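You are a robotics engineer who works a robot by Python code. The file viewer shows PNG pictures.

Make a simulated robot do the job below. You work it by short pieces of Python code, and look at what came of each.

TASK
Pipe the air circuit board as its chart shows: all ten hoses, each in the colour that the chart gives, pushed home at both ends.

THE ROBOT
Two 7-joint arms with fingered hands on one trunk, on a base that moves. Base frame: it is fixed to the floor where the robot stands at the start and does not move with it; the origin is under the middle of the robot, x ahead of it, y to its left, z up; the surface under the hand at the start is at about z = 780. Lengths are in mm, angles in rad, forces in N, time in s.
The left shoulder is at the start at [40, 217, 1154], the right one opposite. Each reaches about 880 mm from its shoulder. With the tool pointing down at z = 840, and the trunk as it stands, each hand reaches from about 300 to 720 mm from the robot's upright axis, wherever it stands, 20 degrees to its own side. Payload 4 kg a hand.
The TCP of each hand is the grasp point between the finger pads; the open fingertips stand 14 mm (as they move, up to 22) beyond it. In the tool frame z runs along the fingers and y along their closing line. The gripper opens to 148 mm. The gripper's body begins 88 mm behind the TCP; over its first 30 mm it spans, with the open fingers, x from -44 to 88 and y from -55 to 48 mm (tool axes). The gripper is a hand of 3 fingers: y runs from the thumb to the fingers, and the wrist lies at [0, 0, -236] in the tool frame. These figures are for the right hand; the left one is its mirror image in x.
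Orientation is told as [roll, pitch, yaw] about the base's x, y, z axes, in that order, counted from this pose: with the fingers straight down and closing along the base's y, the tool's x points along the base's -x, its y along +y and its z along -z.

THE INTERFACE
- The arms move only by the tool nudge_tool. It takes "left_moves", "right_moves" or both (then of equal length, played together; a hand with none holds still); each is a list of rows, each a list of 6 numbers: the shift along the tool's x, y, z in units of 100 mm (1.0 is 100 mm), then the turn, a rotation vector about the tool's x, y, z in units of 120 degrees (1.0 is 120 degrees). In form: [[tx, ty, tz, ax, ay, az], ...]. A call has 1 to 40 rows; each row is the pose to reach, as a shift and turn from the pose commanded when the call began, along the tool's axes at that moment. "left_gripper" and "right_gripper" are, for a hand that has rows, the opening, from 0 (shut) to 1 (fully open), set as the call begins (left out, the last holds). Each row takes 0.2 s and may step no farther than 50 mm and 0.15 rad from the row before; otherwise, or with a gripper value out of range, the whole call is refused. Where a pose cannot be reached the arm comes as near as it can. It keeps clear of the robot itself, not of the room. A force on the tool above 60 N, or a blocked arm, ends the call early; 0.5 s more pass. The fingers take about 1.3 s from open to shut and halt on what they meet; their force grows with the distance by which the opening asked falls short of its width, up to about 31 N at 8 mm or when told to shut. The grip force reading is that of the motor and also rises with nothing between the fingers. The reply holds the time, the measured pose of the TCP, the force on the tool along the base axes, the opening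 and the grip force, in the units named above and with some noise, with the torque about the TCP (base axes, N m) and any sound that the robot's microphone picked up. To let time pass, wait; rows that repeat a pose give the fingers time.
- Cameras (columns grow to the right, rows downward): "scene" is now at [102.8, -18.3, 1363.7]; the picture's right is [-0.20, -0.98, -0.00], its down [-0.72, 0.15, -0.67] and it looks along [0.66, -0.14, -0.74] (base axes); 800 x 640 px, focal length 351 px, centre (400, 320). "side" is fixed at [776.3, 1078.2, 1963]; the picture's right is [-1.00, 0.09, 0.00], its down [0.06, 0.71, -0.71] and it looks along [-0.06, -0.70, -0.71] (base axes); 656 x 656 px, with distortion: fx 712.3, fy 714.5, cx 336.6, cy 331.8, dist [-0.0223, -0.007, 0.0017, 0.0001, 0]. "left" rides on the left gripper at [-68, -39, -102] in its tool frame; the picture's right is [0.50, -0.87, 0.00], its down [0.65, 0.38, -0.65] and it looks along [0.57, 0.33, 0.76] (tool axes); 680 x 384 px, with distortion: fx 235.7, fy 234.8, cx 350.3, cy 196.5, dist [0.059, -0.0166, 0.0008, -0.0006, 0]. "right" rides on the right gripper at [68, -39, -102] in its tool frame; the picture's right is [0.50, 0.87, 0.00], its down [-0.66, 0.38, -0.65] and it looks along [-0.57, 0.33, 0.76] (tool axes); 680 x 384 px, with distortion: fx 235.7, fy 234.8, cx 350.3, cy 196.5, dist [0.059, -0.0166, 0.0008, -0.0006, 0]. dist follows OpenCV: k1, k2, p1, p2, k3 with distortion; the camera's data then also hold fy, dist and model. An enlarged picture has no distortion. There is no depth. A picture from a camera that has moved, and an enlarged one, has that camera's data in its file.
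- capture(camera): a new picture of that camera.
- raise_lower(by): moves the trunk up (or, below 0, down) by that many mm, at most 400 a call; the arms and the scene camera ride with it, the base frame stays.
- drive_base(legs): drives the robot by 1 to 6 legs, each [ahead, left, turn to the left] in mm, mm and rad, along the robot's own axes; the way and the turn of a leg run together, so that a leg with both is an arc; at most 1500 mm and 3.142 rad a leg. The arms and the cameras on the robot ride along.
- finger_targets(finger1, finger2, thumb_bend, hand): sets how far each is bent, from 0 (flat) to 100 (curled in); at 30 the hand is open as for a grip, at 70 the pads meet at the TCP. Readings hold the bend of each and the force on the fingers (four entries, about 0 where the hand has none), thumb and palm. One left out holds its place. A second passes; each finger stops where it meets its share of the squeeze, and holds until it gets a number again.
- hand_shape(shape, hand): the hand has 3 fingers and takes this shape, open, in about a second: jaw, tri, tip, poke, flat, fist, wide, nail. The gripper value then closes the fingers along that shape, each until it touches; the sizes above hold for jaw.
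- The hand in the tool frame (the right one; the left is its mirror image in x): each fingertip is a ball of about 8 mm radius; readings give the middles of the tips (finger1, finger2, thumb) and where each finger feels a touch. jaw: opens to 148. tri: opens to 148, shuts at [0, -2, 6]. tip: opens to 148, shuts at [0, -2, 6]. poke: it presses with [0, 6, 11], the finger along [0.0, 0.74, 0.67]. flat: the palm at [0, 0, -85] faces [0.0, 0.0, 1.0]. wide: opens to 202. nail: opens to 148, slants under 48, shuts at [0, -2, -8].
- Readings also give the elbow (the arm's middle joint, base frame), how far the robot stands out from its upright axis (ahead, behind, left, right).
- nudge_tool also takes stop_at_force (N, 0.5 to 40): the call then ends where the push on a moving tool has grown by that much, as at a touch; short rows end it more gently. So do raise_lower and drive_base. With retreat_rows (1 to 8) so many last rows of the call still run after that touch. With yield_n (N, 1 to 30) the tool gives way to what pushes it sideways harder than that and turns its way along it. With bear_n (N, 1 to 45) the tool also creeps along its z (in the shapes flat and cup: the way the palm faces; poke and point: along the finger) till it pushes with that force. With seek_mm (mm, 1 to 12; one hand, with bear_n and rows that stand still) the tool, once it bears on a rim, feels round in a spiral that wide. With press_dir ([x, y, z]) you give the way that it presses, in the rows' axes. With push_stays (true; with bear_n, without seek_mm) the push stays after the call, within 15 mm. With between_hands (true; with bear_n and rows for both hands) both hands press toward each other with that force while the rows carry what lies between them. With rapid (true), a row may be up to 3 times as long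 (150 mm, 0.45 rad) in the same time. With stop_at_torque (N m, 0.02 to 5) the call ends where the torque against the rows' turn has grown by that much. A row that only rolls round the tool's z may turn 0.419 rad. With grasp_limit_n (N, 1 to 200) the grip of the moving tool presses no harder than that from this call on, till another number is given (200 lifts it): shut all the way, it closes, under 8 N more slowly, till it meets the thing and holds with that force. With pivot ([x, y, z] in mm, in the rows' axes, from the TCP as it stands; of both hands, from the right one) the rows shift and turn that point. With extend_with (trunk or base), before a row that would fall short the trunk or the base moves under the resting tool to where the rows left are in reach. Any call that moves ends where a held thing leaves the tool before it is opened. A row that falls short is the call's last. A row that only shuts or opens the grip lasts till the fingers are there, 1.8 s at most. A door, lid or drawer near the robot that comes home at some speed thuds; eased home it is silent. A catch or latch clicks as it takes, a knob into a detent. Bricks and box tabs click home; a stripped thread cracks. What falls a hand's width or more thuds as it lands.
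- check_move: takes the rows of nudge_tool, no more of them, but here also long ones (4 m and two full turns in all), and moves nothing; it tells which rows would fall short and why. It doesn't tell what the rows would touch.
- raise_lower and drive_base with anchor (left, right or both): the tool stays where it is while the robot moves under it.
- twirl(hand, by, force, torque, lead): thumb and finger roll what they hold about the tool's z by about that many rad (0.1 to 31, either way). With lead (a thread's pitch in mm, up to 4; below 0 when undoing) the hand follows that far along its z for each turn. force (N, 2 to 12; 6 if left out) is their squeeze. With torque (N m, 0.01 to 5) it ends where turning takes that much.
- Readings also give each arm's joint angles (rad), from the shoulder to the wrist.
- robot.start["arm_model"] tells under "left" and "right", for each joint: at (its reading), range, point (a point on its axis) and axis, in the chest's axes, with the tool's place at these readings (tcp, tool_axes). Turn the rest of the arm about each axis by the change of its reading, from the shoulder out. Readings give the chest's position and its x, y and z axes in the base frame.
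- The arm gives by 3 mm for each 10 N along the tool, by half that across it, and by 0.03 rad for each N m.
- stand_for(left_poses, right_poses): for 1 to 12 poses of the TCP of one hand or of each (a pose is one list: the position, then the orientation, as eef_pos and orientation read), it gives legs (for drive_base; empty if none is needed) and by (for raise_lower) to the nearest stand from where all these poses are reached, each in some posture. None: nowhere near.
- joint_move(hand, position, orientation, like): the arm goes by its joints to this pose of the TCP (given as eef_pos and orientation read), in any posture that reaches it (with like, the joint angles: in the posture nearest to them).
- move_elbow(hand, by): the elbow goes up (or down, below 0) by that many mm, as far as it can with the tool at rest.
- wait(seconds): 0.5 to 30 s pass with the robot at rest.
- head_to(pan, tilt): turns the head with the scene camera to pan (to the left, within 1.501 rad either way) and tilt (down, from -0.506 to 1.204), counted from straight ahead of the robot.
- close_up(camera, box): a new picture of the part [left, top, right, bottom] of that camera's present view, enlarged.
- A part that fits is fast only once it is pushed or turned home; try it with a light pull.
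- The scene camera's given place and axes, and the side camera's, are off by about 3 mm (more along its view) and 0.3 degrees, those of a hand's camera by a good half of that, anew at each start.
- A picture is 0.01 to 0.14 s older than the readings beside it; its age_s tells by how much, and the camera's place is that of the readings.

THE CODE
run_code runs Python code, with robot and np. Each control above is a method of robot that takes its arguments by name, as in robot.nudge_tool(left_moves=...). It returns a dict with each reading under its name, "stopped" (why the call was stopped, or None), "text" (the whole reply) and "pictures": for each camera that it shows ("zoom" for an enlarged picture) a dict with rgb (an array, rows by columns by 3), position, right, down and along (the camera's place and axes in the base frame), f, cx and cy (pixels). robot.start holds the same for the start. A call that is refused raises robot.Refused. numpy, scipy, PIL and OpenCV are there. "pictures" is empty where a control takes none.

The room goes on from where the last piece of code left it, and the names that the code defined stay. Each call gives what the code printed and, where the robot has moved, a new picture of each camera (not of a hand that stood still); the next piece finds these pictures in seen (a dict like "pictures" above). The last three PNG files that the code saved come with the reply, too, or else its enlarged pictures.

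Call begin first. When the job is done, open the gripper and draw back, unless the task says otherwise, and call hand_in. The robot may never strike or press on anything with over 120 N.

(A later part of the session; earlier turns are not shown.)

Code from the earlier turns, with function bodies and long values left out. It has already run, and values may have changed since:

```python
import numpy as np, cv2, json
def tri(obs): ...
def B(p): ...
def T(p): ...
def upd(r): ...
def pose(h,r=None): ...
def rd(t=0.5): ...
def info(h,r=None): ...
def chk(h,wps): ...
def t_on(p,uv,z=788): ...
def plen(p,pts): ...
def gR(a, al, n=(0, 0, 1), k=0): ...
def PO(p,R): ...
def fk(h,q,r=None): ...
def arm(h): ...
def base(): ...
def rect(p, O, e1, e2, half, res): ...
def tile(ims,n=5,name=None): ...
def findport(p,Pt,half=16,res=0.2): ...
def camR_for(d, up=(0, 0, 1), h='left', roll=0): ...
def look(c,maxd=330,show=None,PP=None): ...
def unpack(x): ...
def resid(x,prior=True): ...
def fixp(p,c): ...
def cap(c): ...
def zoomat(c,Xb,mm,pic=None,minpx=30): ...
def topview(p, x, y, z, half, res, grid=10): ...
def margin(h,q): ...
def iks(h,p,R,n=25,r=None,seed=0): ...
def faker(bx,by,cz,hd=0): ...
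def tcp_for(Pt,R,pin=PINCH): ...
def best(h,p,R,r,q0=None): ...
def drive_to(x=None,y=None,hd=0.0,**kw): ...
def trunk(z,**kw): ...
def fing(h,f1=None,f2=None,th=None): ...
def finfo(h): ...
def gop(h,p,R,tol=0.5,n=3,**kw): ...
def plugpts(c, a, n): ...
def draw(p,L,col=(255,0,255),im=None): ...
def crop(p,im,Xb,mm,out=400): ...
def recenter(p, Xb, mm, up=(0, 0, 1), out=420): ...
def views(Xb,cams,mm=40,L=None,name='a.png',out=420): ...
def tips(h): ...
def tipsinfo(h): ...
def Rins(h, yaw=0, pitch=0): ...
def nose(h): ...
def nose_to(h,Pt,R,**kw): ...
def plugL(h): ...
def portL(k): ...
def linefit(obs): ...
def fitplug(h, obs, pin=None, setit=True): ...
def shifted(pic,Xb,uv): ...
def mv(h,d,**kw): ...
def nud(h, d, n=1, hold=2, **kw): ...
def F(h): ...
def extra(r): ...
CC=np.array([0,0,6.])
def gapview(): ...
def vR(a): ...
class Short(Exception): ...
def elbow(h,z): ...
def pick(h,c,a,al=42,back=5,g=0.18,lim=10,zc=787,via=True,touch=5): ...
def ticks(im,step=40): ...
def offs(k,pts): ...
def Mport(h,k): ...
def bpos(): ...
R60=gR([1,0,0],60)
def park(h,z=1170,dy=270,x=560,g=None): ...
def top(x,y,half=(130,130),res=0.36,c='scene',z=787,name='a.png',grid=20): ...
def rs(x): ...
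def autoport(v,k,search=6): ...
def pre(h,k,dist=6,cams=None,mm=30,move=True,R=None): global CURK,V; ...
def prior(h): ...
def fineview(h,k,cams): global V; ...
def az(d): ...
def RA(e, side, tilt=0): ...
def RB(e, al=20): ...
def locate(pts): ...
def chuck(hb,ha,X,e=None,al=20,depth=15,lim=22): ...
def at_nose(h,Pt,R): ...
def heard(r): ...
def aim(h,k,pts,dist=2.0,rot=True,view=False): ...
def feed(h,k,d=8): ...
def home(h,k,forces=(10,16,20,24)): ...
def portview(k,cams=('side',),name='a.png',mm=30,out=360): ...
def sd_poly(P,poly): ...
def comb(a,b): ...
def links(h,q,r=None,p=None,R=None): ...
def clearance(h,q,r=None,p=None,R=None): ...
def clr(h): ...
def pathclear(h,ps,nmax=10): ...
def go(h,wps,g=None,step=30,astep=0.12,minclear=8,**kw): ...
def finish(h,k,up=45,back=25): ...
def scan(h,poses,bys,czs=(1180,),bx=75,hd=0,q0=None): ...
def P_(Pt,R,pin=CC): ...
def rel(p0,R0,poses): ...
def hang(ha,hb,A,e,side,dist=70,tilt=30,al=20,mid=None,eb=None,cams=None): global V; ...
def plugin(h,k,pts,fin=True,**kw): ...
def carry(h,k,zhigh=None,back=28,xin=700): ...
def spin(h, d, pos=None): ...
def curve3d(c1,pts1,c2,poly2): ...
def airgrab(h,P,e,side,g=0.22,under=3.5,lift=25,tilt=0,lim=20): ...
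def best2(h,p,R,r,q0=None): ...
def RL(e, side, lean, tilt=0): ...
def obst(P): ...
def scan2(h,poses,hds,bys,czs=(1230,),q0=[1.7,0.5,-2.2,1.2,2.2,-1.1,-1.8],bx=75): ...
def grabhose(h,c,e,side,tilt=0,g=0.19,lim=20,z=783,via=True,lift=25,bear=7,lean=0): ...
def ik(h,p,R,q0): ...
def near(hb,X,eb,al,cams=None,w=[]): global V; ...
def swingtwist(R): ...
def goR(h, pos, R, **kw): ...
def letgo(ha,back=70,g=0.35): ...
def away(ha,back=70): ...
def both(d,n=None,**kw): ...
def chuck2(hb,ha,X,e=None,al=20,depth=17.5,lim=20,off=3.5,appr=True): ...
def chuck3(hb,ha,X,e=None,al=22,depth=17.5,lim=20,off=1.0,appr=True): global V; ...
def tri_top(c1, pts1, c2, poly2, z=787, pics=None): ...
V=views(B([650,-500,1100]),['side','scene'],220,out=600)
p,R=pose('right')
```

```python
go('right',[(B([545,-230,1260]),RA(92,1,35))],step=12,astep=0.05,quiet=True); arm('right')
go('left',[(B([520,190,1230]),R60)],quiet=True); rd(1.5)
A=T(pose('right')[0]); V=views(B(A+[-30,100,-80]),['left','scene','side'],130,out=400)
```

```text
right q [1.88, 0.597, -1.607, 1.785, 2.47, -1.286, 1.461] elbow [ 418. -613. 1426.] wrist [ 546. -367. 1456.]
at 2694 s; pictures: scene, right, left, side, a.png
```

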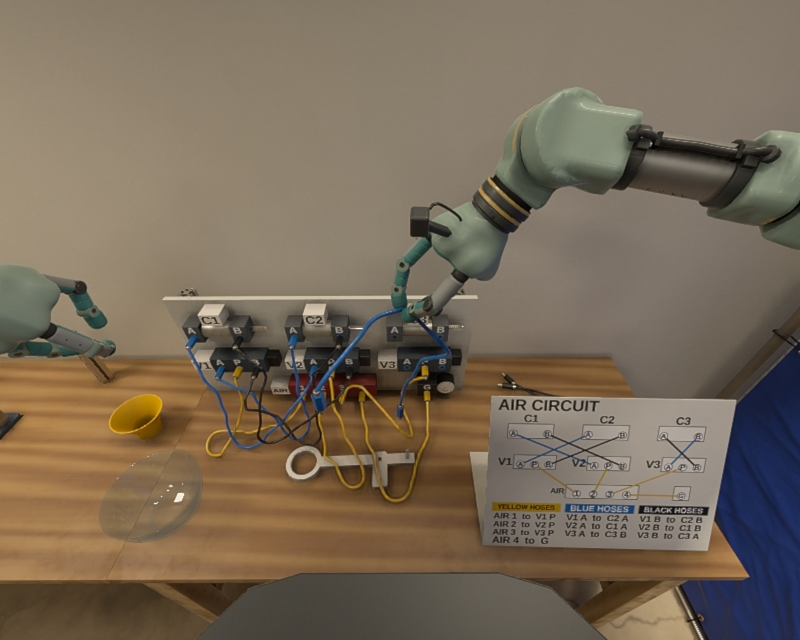

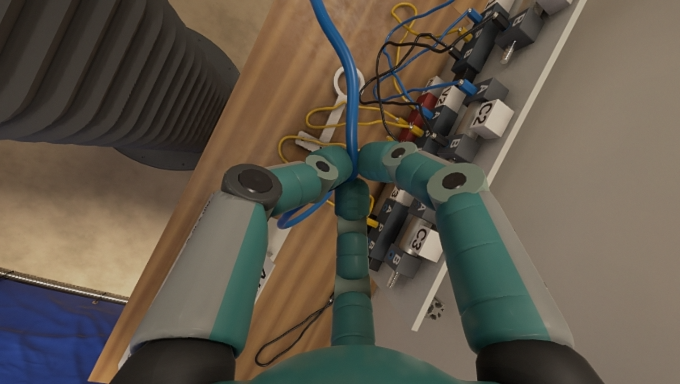

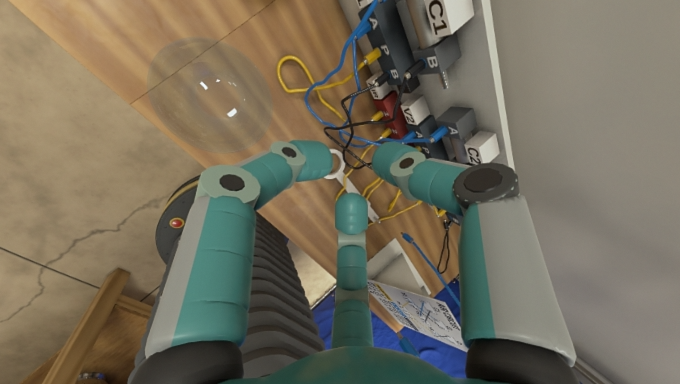

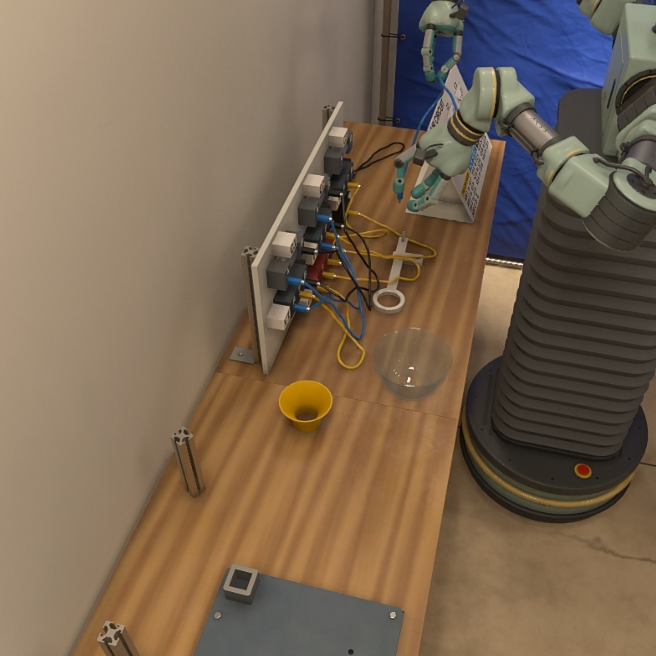

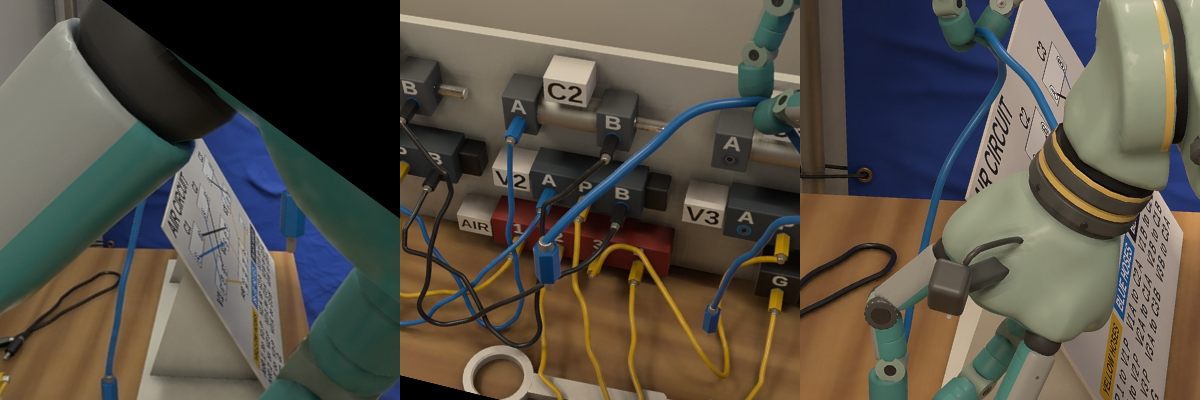

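```python
X=locate({'left':[((291,250),45.5)],'scene':[((146,245),0),((148,290),45.5)]})
d=X-A; e=np.degrees(np.arctan2(d[1],d[0])); print(e,d); e=min(e,115)
goR('left',X+az(e)*140+[0,0,40],RB(e,22),g=0.36)
near('left',X,e,22,cams=['left','scene','side'])
```

```text
ferrule top [ 455.73 -115.38 1198.36] res 0.7
127.14024418472175 [-89.23 117.81 -61.24]
left q [2.236, 1.025, -1.958, 2.445, 2.194, -1.262, 0.576] elbow [ 289.  299. 1455.] wrist [ 382.   36. 1433.]
at 2703 s; pictures: scene, left, side, a.png
```

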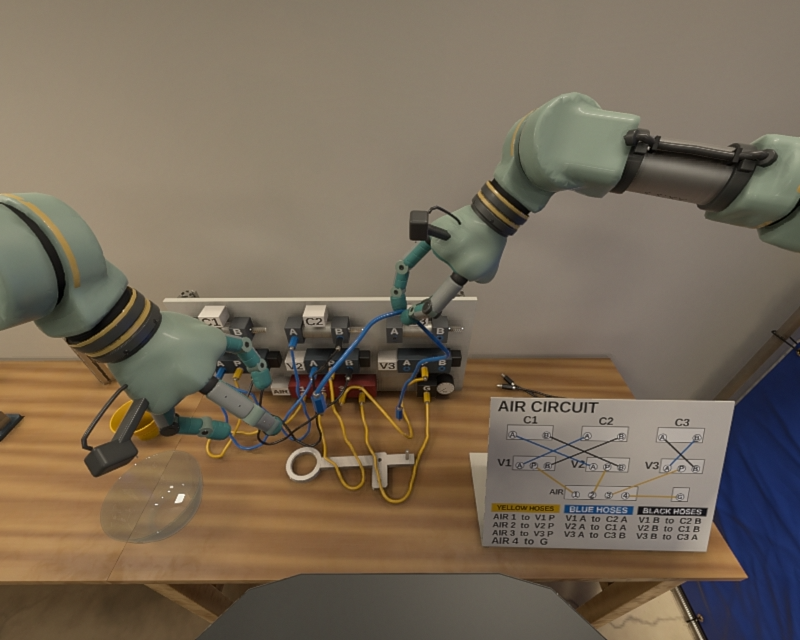

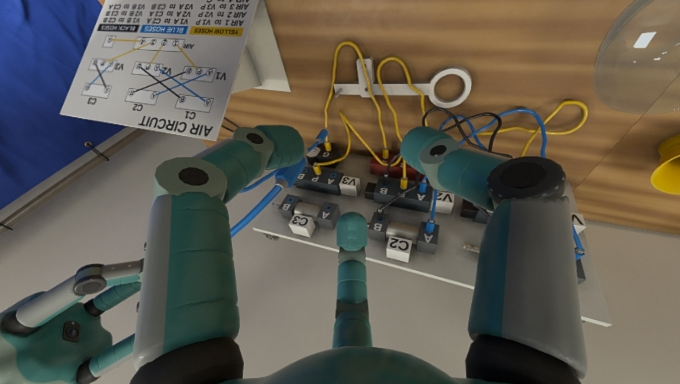

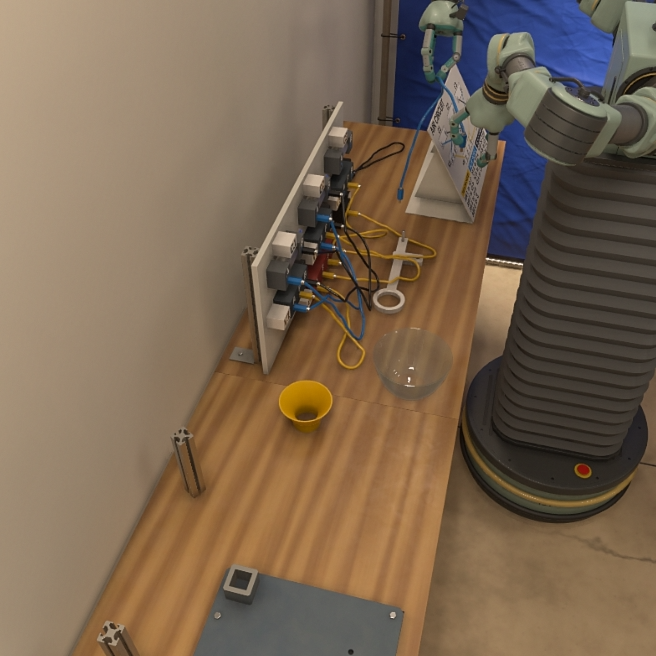

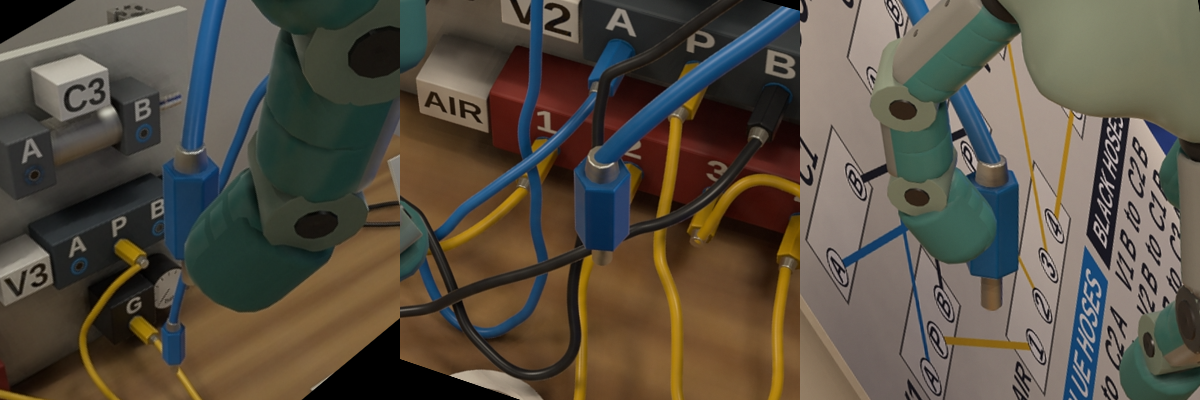

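```python
X=locate({'left':[((190,150),0)],'scene':[((202,154),0),((202,259),45.5)],'side':[((192,163),0),((192,305),45.5)]})
chuck3('left','right',X,e=120)
```

```text
ferrule top [ 458.76 -114.27 1197.  ] res 1.4
hose azimuth 120 dist 147.0 dz -63.0
left bend [66.0, 70.0, 66.0] tips [[-11.9, 7.0, 7.4], [7.7, 5.0, 4.8], [0.0, -14.6, 5.3]] ff [6.5, 6.0, 0.0, 0.0, 6.6, 0.1] gf 9.2 [('left_touch', [[-7.9, 3.5, 6.2], [2.8, 1.0, 4.5], [-0.4, -9.1, 6.7]])]
left bend [67.0, 71.0, 66.0] tips [[-11.0, 7.1, 5.9], [6.7, 4.3, 3.8], [0.0, -14.6, 5.3]] ff [14.1, 12.2, 0.0, 0.1, 14.6, 0.0] gf 15.6 [('left_touch', [[-7.9, 3.2, 5.7], [2.7, -0.5, 3.8], [-1.0, -10.1, 6.1]])]
at 2714 s; pictures: scene, left, side, a.png
```

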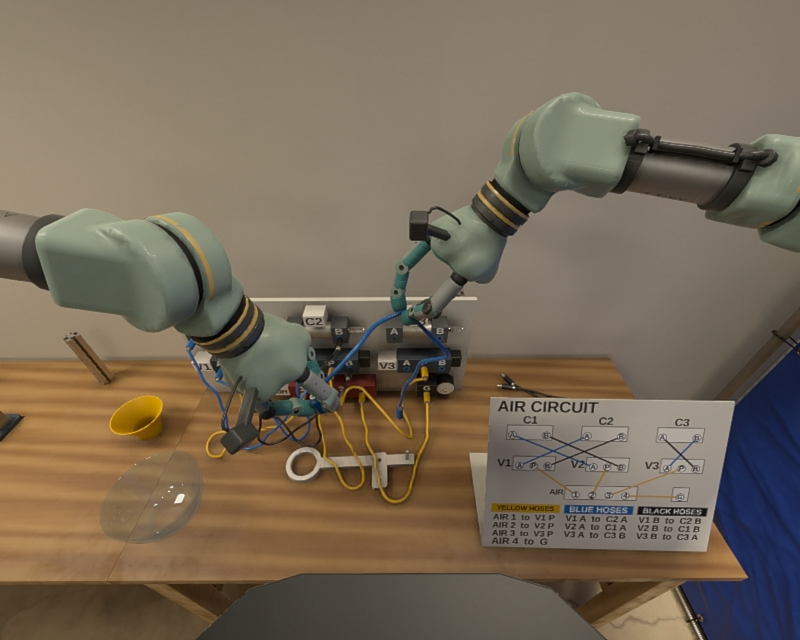

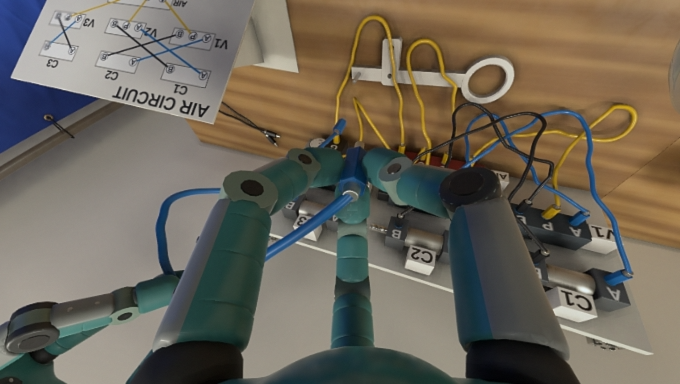

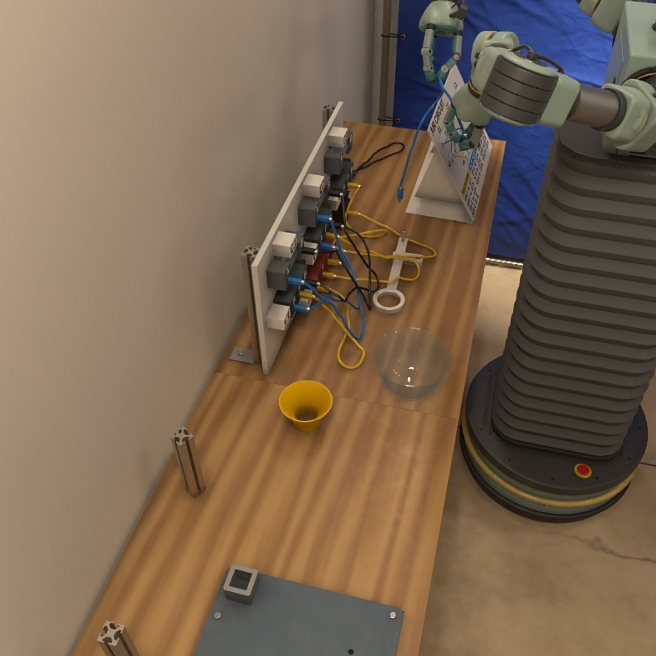

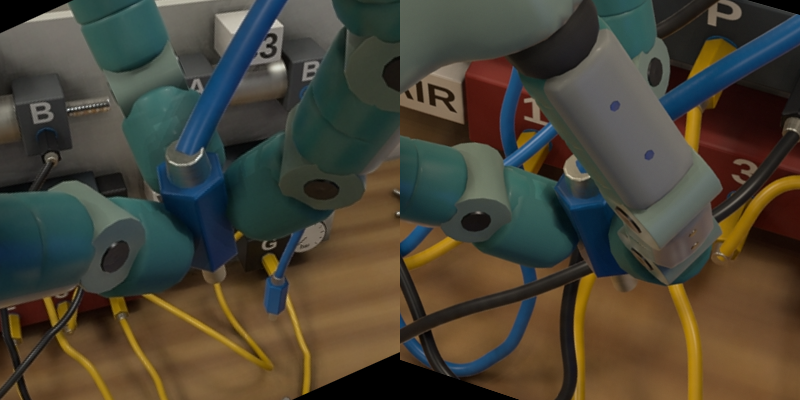

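```python
fitplug('left',[(V['left'],(186,158),46),(V['left'],(216,275),0.4),(V['scene'],(224,284),0.4),(V['scene'],(177,167),46)])
nud('left',[0,0,0],hold=6,left_gripper=0.0,grasp_limit_n=20); rd(3); finfo('left')
Fp=T(tri([(seen['scene'],(400,417)),(seen['side'],(401,200))])[0]); print(Fp)
```

```text
nose [-3.06 -8.01 31.75] ax [-0.01 -0.15  0.99] world [ 460.33 -119.8  1152.05] [ 0.12 -0.21 -0.97] res 0.96
left bend [67.0, 71.0, 66.0] tips [[-10.6, 6.0, 6.3], [6.8, 3.4, 3.7], [0.0, -14.6, 5.3]] ff [18.2, 14.9, 0.0, 0.1, 20.5, 0.0] gf 19.8 [('left_touch', [[-7.7, 2.3, 5.7], [2.8, 0.5, 3.1], [-1.3, -10.2, 5.3]])]
[ 597.26 -216.52  933.02]
at 2719 s; pictures: scene, side
```

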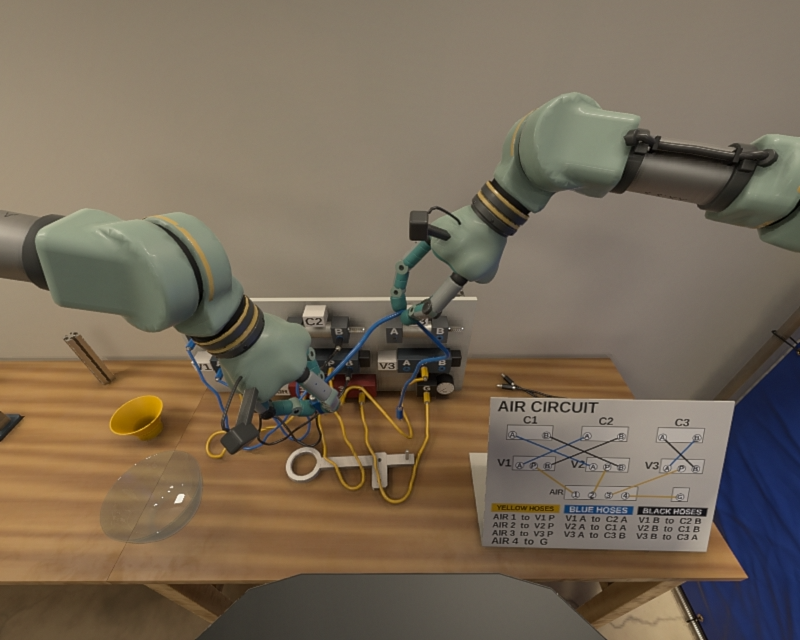

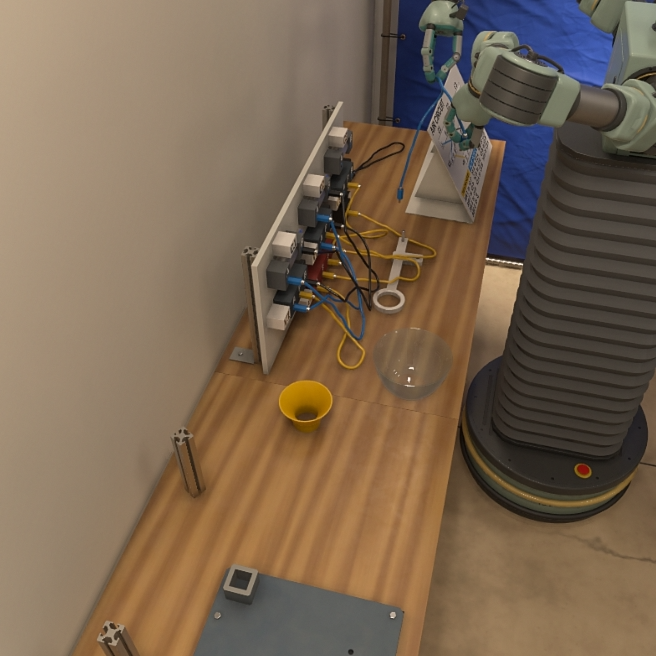

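```python
R=pose('right')[1]
go('right',[(B([445,-235,1255]),RA(85,1,35))],step=10,astep=0.04,quiet=True)
drive_to(75,-110); rd(1.5)
V=views(B([490,-115,950]),['scene','side'],100,out=400)
```

```text
base [  74.5 -112.8] 0.006 chest z 1332.8
at 2727 s; pictures: scene, right, left, side, a.png
```

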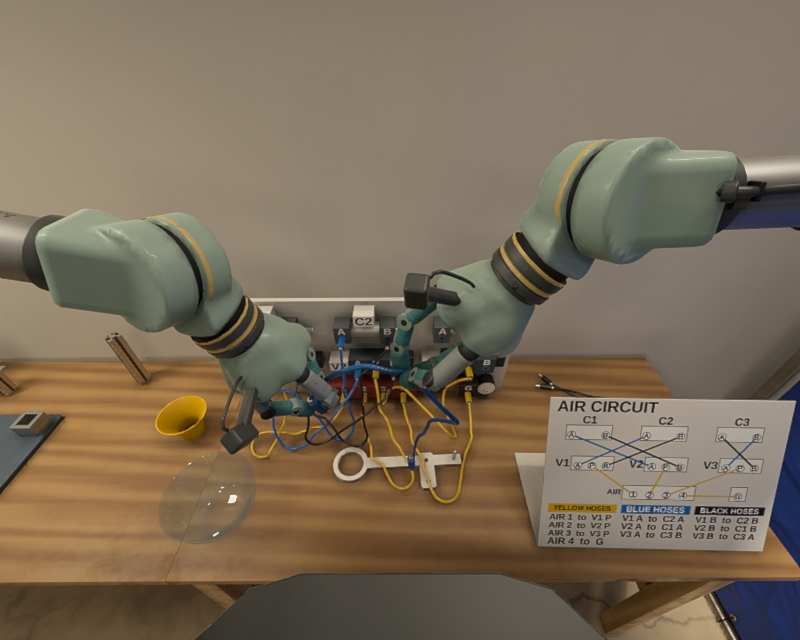

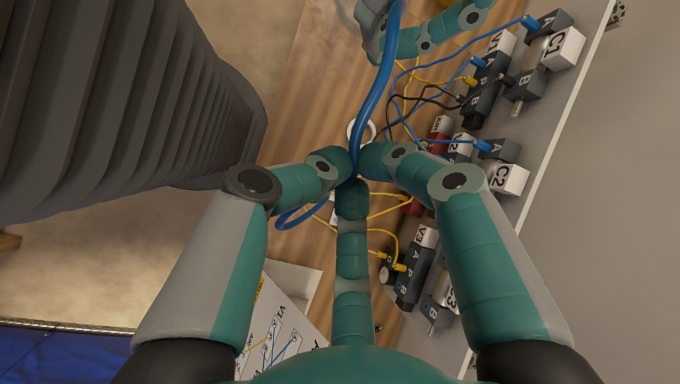

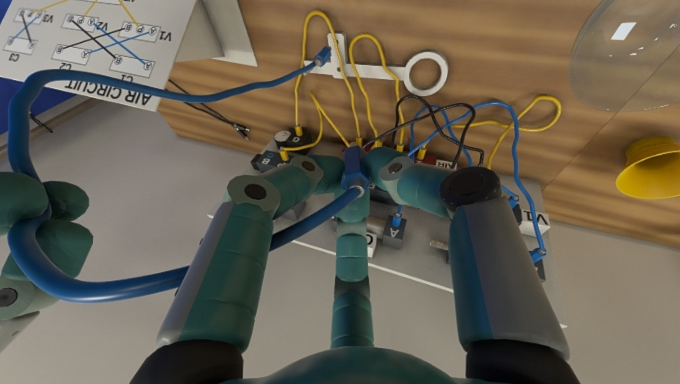

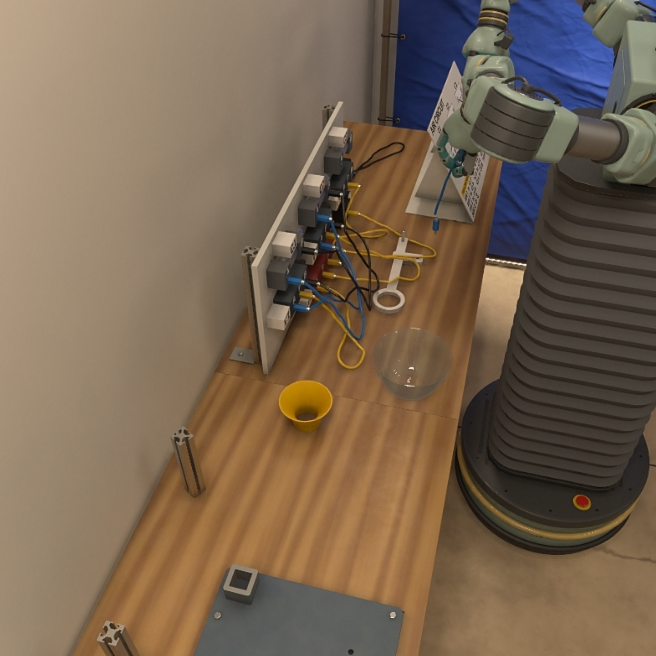

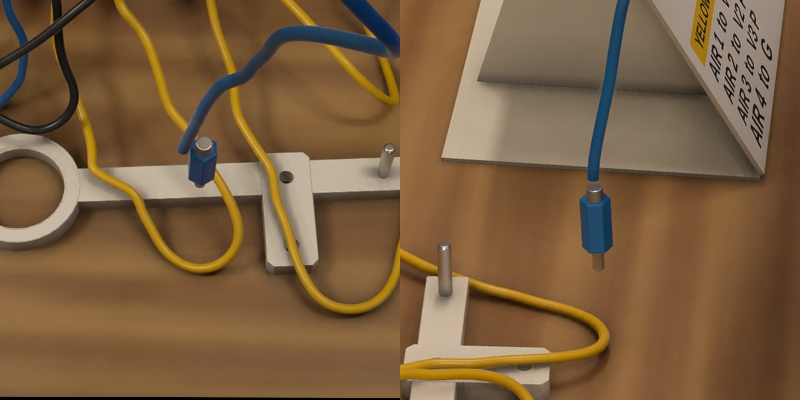

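```python
rd(3)
V=views(B([490,-115,955]),['scene','side','left'],45,out=400)
```

```text
at 2734 s; pictures: scene, side, a.png
```

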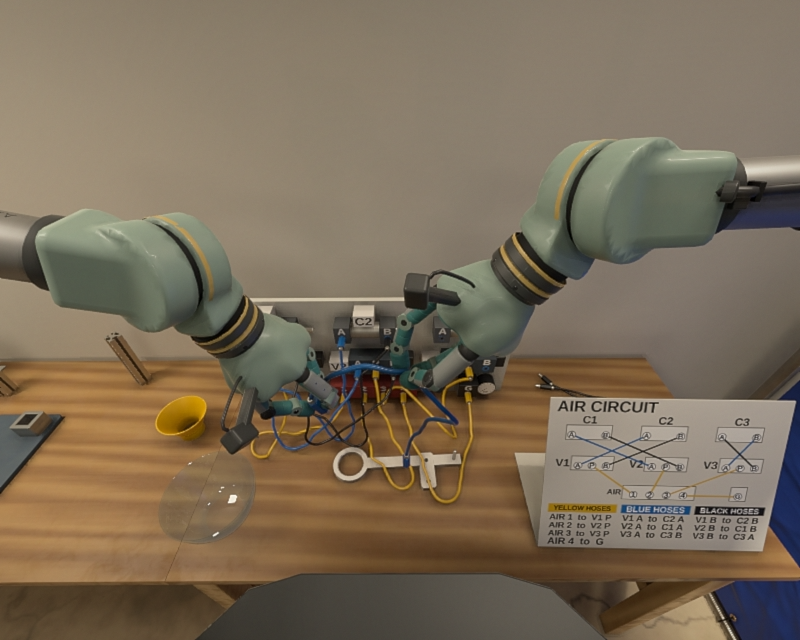

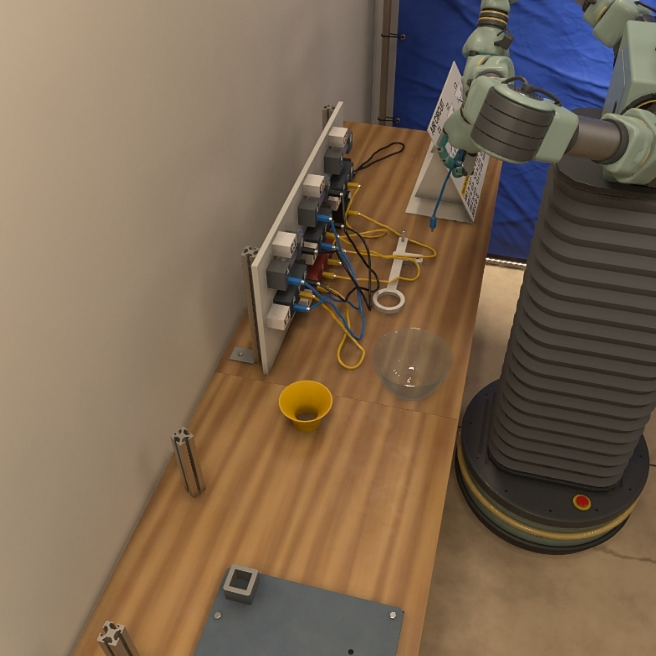

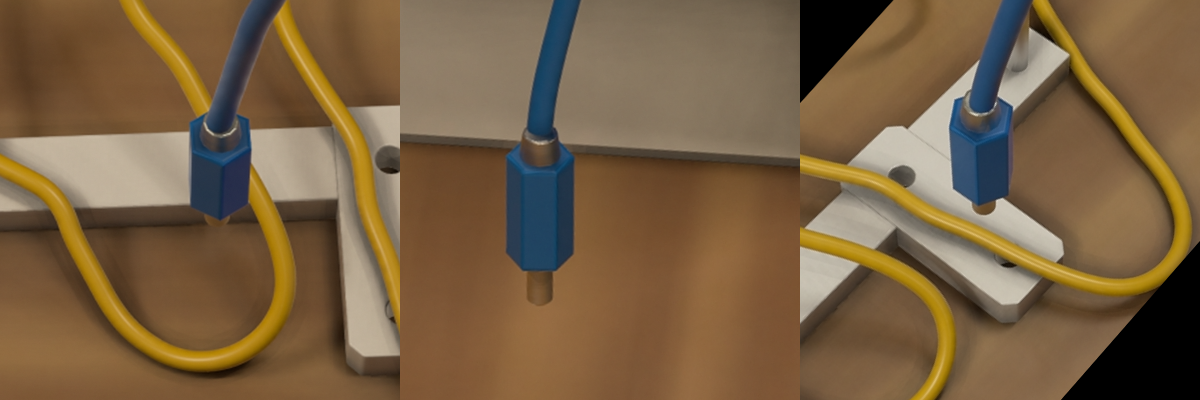

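```python
nud('right',[-15,0,0],n=3); trunk(1210); both([0,0,-55]); rd(0.5)
nud('right',[0,0,0],hold=6,right_gripper=0.45); p,R=pose('right'); go('right',[(p-R[:,2]*50,R)],step=10,quiet=True); rd(); finfo('left')
```

```text
left bend [70.0, 72.0, 66.0] tips [[-7.3, 7.0, 4.8], [4.8, 3.0, 2.4], [0.2, -14.6, 6.2]] ff [11.2, 11.8, 0.0, 0.1, 12.8, 0.0] gf 14.2 [('left_touch', [[-3.7, 3.3, 5.3], [0.4, 1.6, 3.6], [-1.3, -10.8, 6.0]])]
at 2746 s; pictures: scene, right, left, side
```

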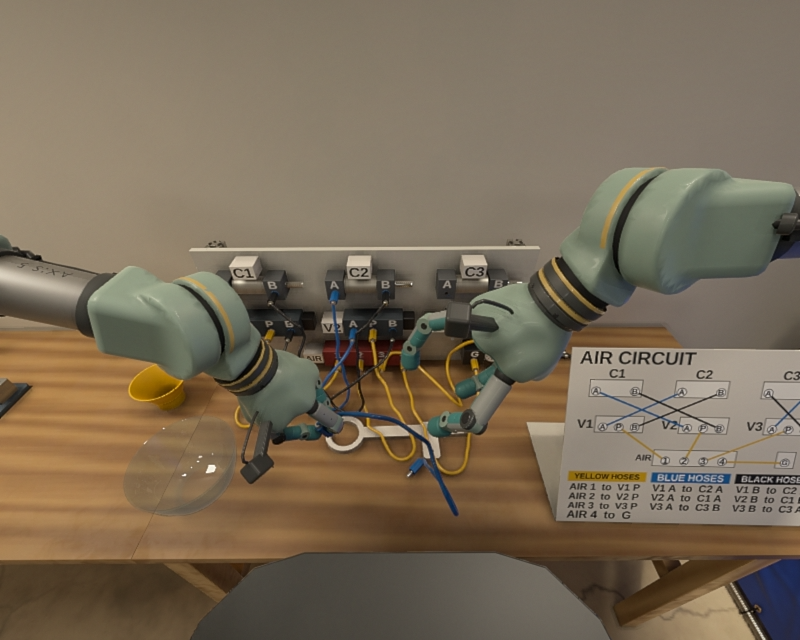

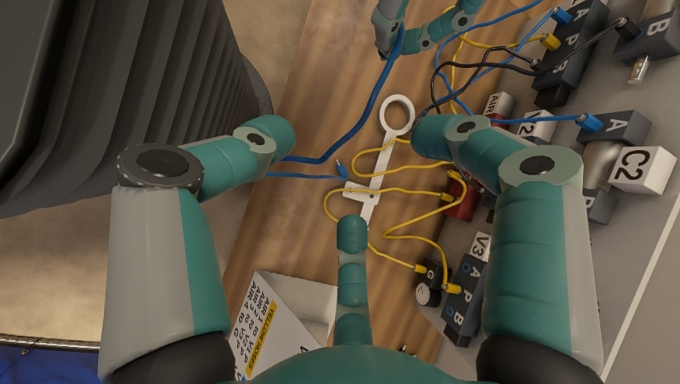

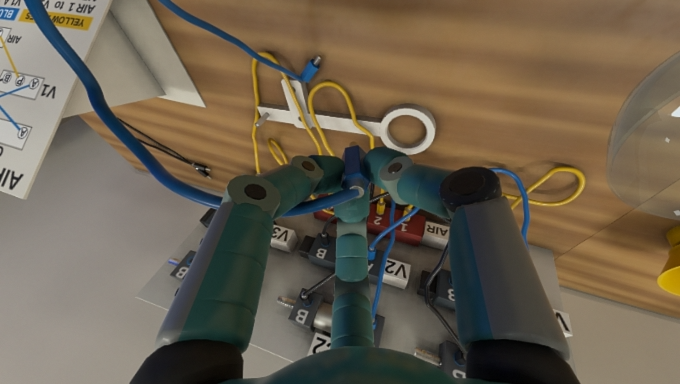

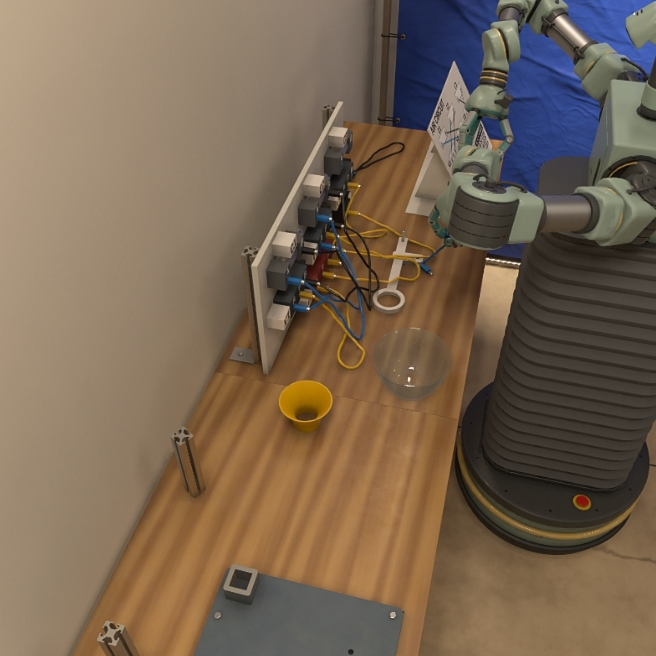

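```python
p,R=pose('left')
go('left',[(B([490,30,930]),R),(B([490,50,835]),R)],step=25,quiet=True,grasp_limit_n=8); finfo('left'); clr('left')
V=views(pose('left')[0],['left','scene'],45,out=400)
```

```text
left bend [69.0, 71.0, 66.0] tips [[-7.3, 7.0, 4.8], [6.0, 3.7, 4.7], [0.0, -15.9, 5.4]] ff [6.1, 3.7, 0.0, 0.1, 6.4, 0.0] gf 5.9 [('left_touch', [[-4.6, 2.6, 5.1], [1.3, 1.0, 4.1], [-2.1, -11.0, 5.0]])]
left clear {'bowl': (50, 'body')}
at 2748 s; pictures: scene, left, side, a.png
```

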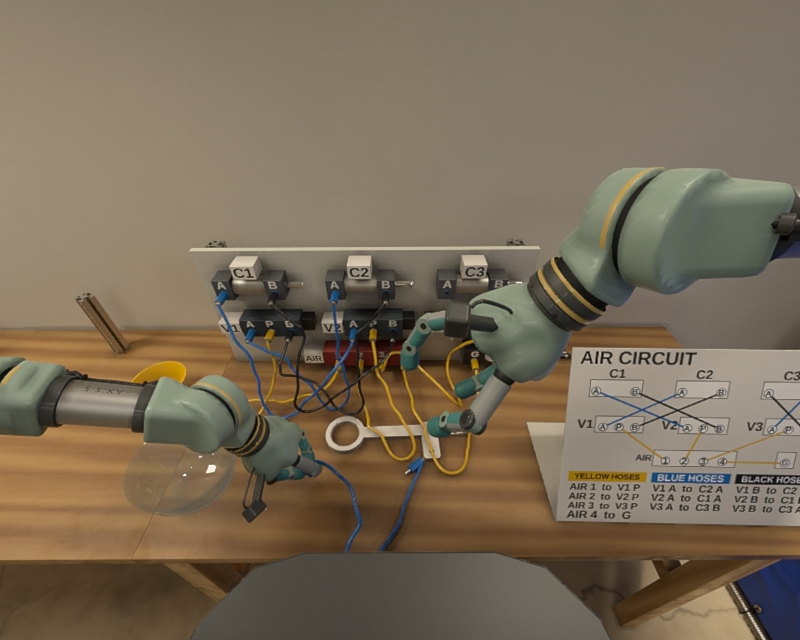

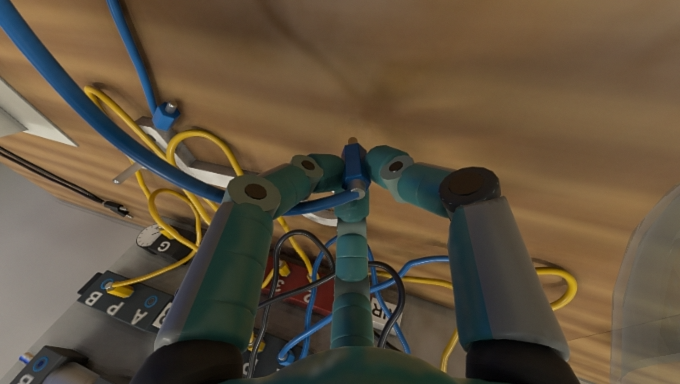

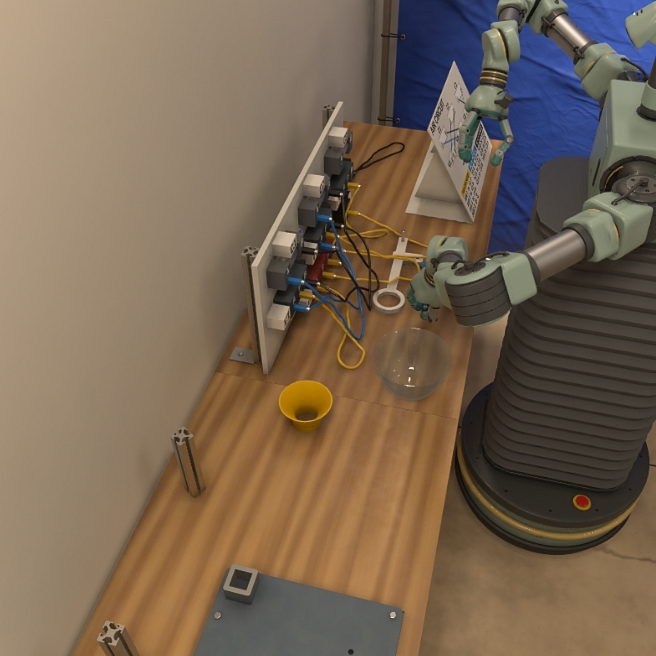

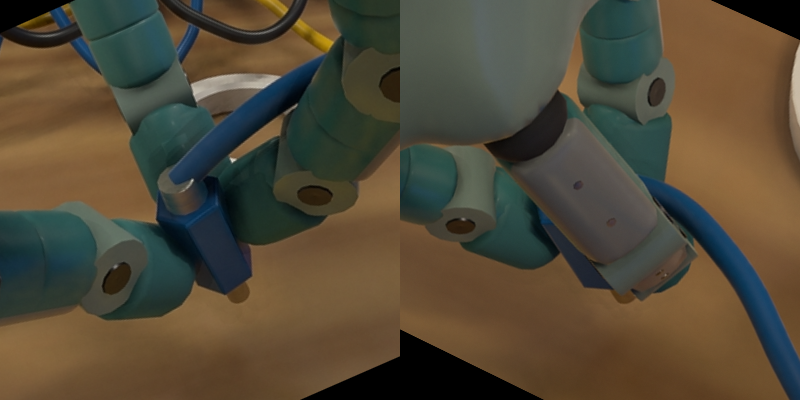

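```python
R=RA(0,-1); P=np.array([440,-150,0.])
goR('right',[460,-190,1060],R,g=0.19)
go('right',[(tcp_for(P+[0,0,920],R,CC),R)],quiet=True); arm('right'); clr('right'); rd()
top(460,-140,half=(80,90),res=0.25,c='right',grid=10); top(460,-140,half=(80,90),res=0.25,c='side',grid=10,name='b.png'); finfo('left')
```

```text
right q [1.585, 0.349, -1.763, 2.138, 1.991, -1.686, 0.733] elbow [ 467. -423. 1212.] wrist [ 436. -150. 1163.]
right clear {}
left bend [69.0, 71.0, 66.0] tips [[-7.3, 7.0, 4.8], [6.0, 3.7, 4.7], [0.0, -15.9, 5.4]] ff [6.2, 3.8, 0.0, 0.0, 6.4, 0.0] gf 5.5 [('left_touch', [[-5.0, 2.4, 5.0], [0.9, 0.8, 4.2], [-2.1, -10.6, 5.9]])]
at 2755 s; pictures: scene, right, side, a.png, b.png
```

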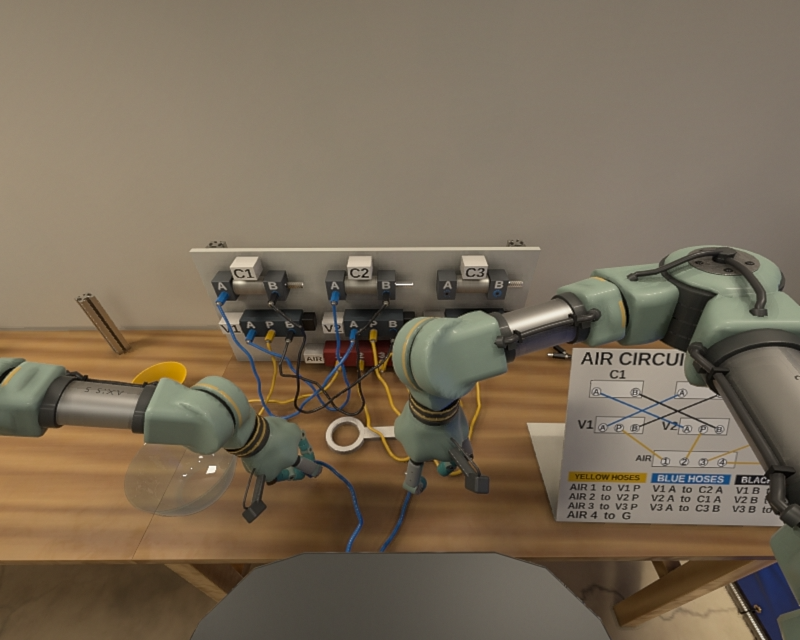

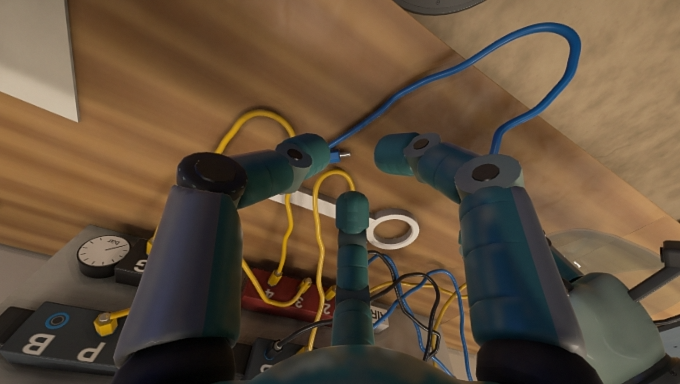

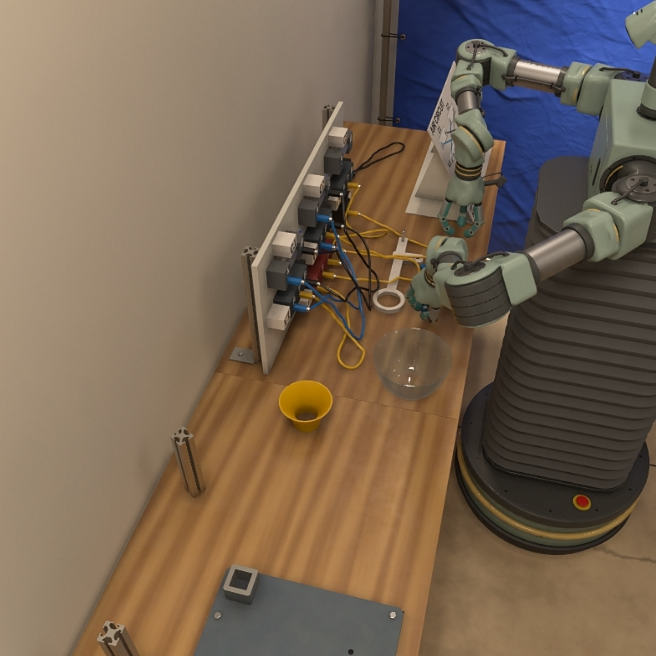

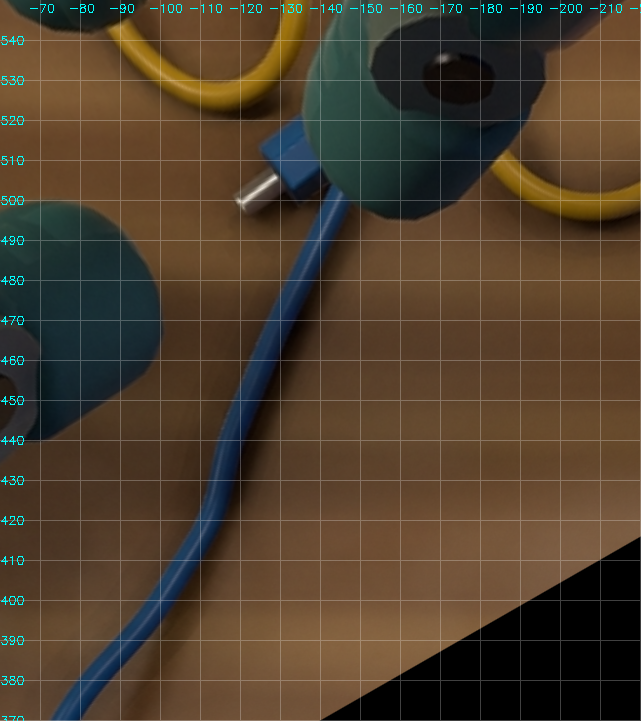

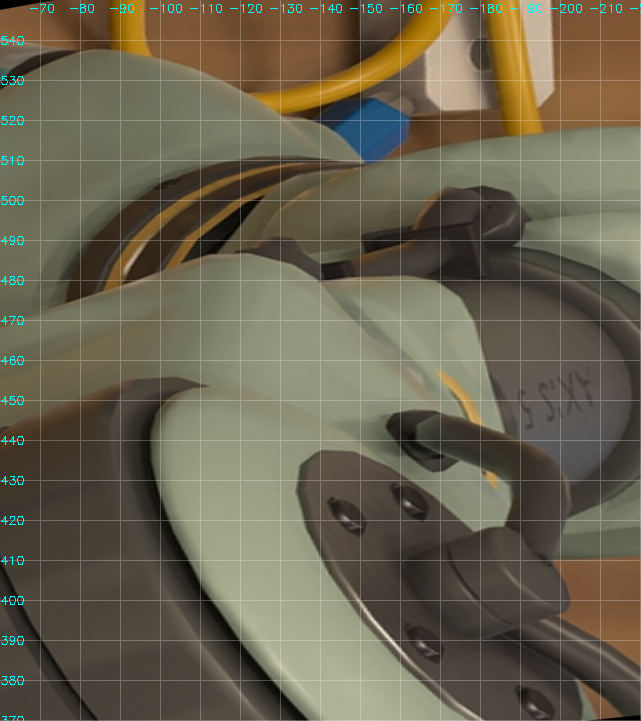

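```python
top(460,-140,half=(80,90),res=0.25,c='scene',grid=10,name='a.png')
```

```text
at 2755 s; pictures: a.png
```

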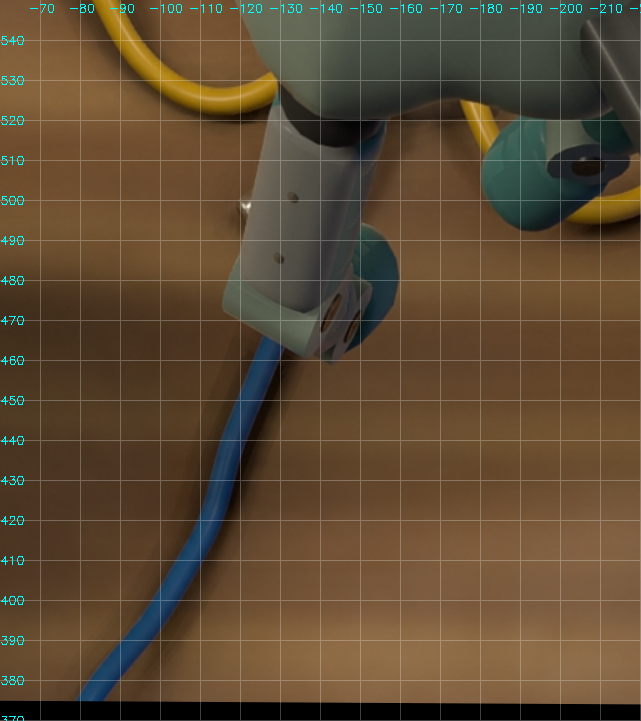

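```python
grabhose('right',(452,-123.5),-22,-1,via=False,lift=20)
go('left',[(pose('left')[0]-B([0,0,18]),pose('left')[1])],step=4,stop_at_force=3,quiet=True)
nud('left',[0,0,0],hold=6,left_gripper=0.4,grasp_limit_n=20); nud('left',[0,10,70],n=4,hold=1); rd()
```

```text
right clear {'chart': (59, 'upper')}
down: tips [[440.2, -107.2, 789.4], [472.8, -120.4, 789.2], [446.7, -141.3, 788.8]] F [ 0.6 -0.2  4.6] [2.0, 1.9, 0.0, 0.0, 3.0, 0.1]
shut z [791.1 789.7 790.3] [-0.4 -0.9  8.5]
right clear {'chart': (57, 'upper')}
tips [[8.1, 2.3, 6.4], [-8.1, 5.9, 7.8], [0.0, -8.4, 7.2]] w 0.0 None
at 2772 s; pictures: scene, right, left, side
```

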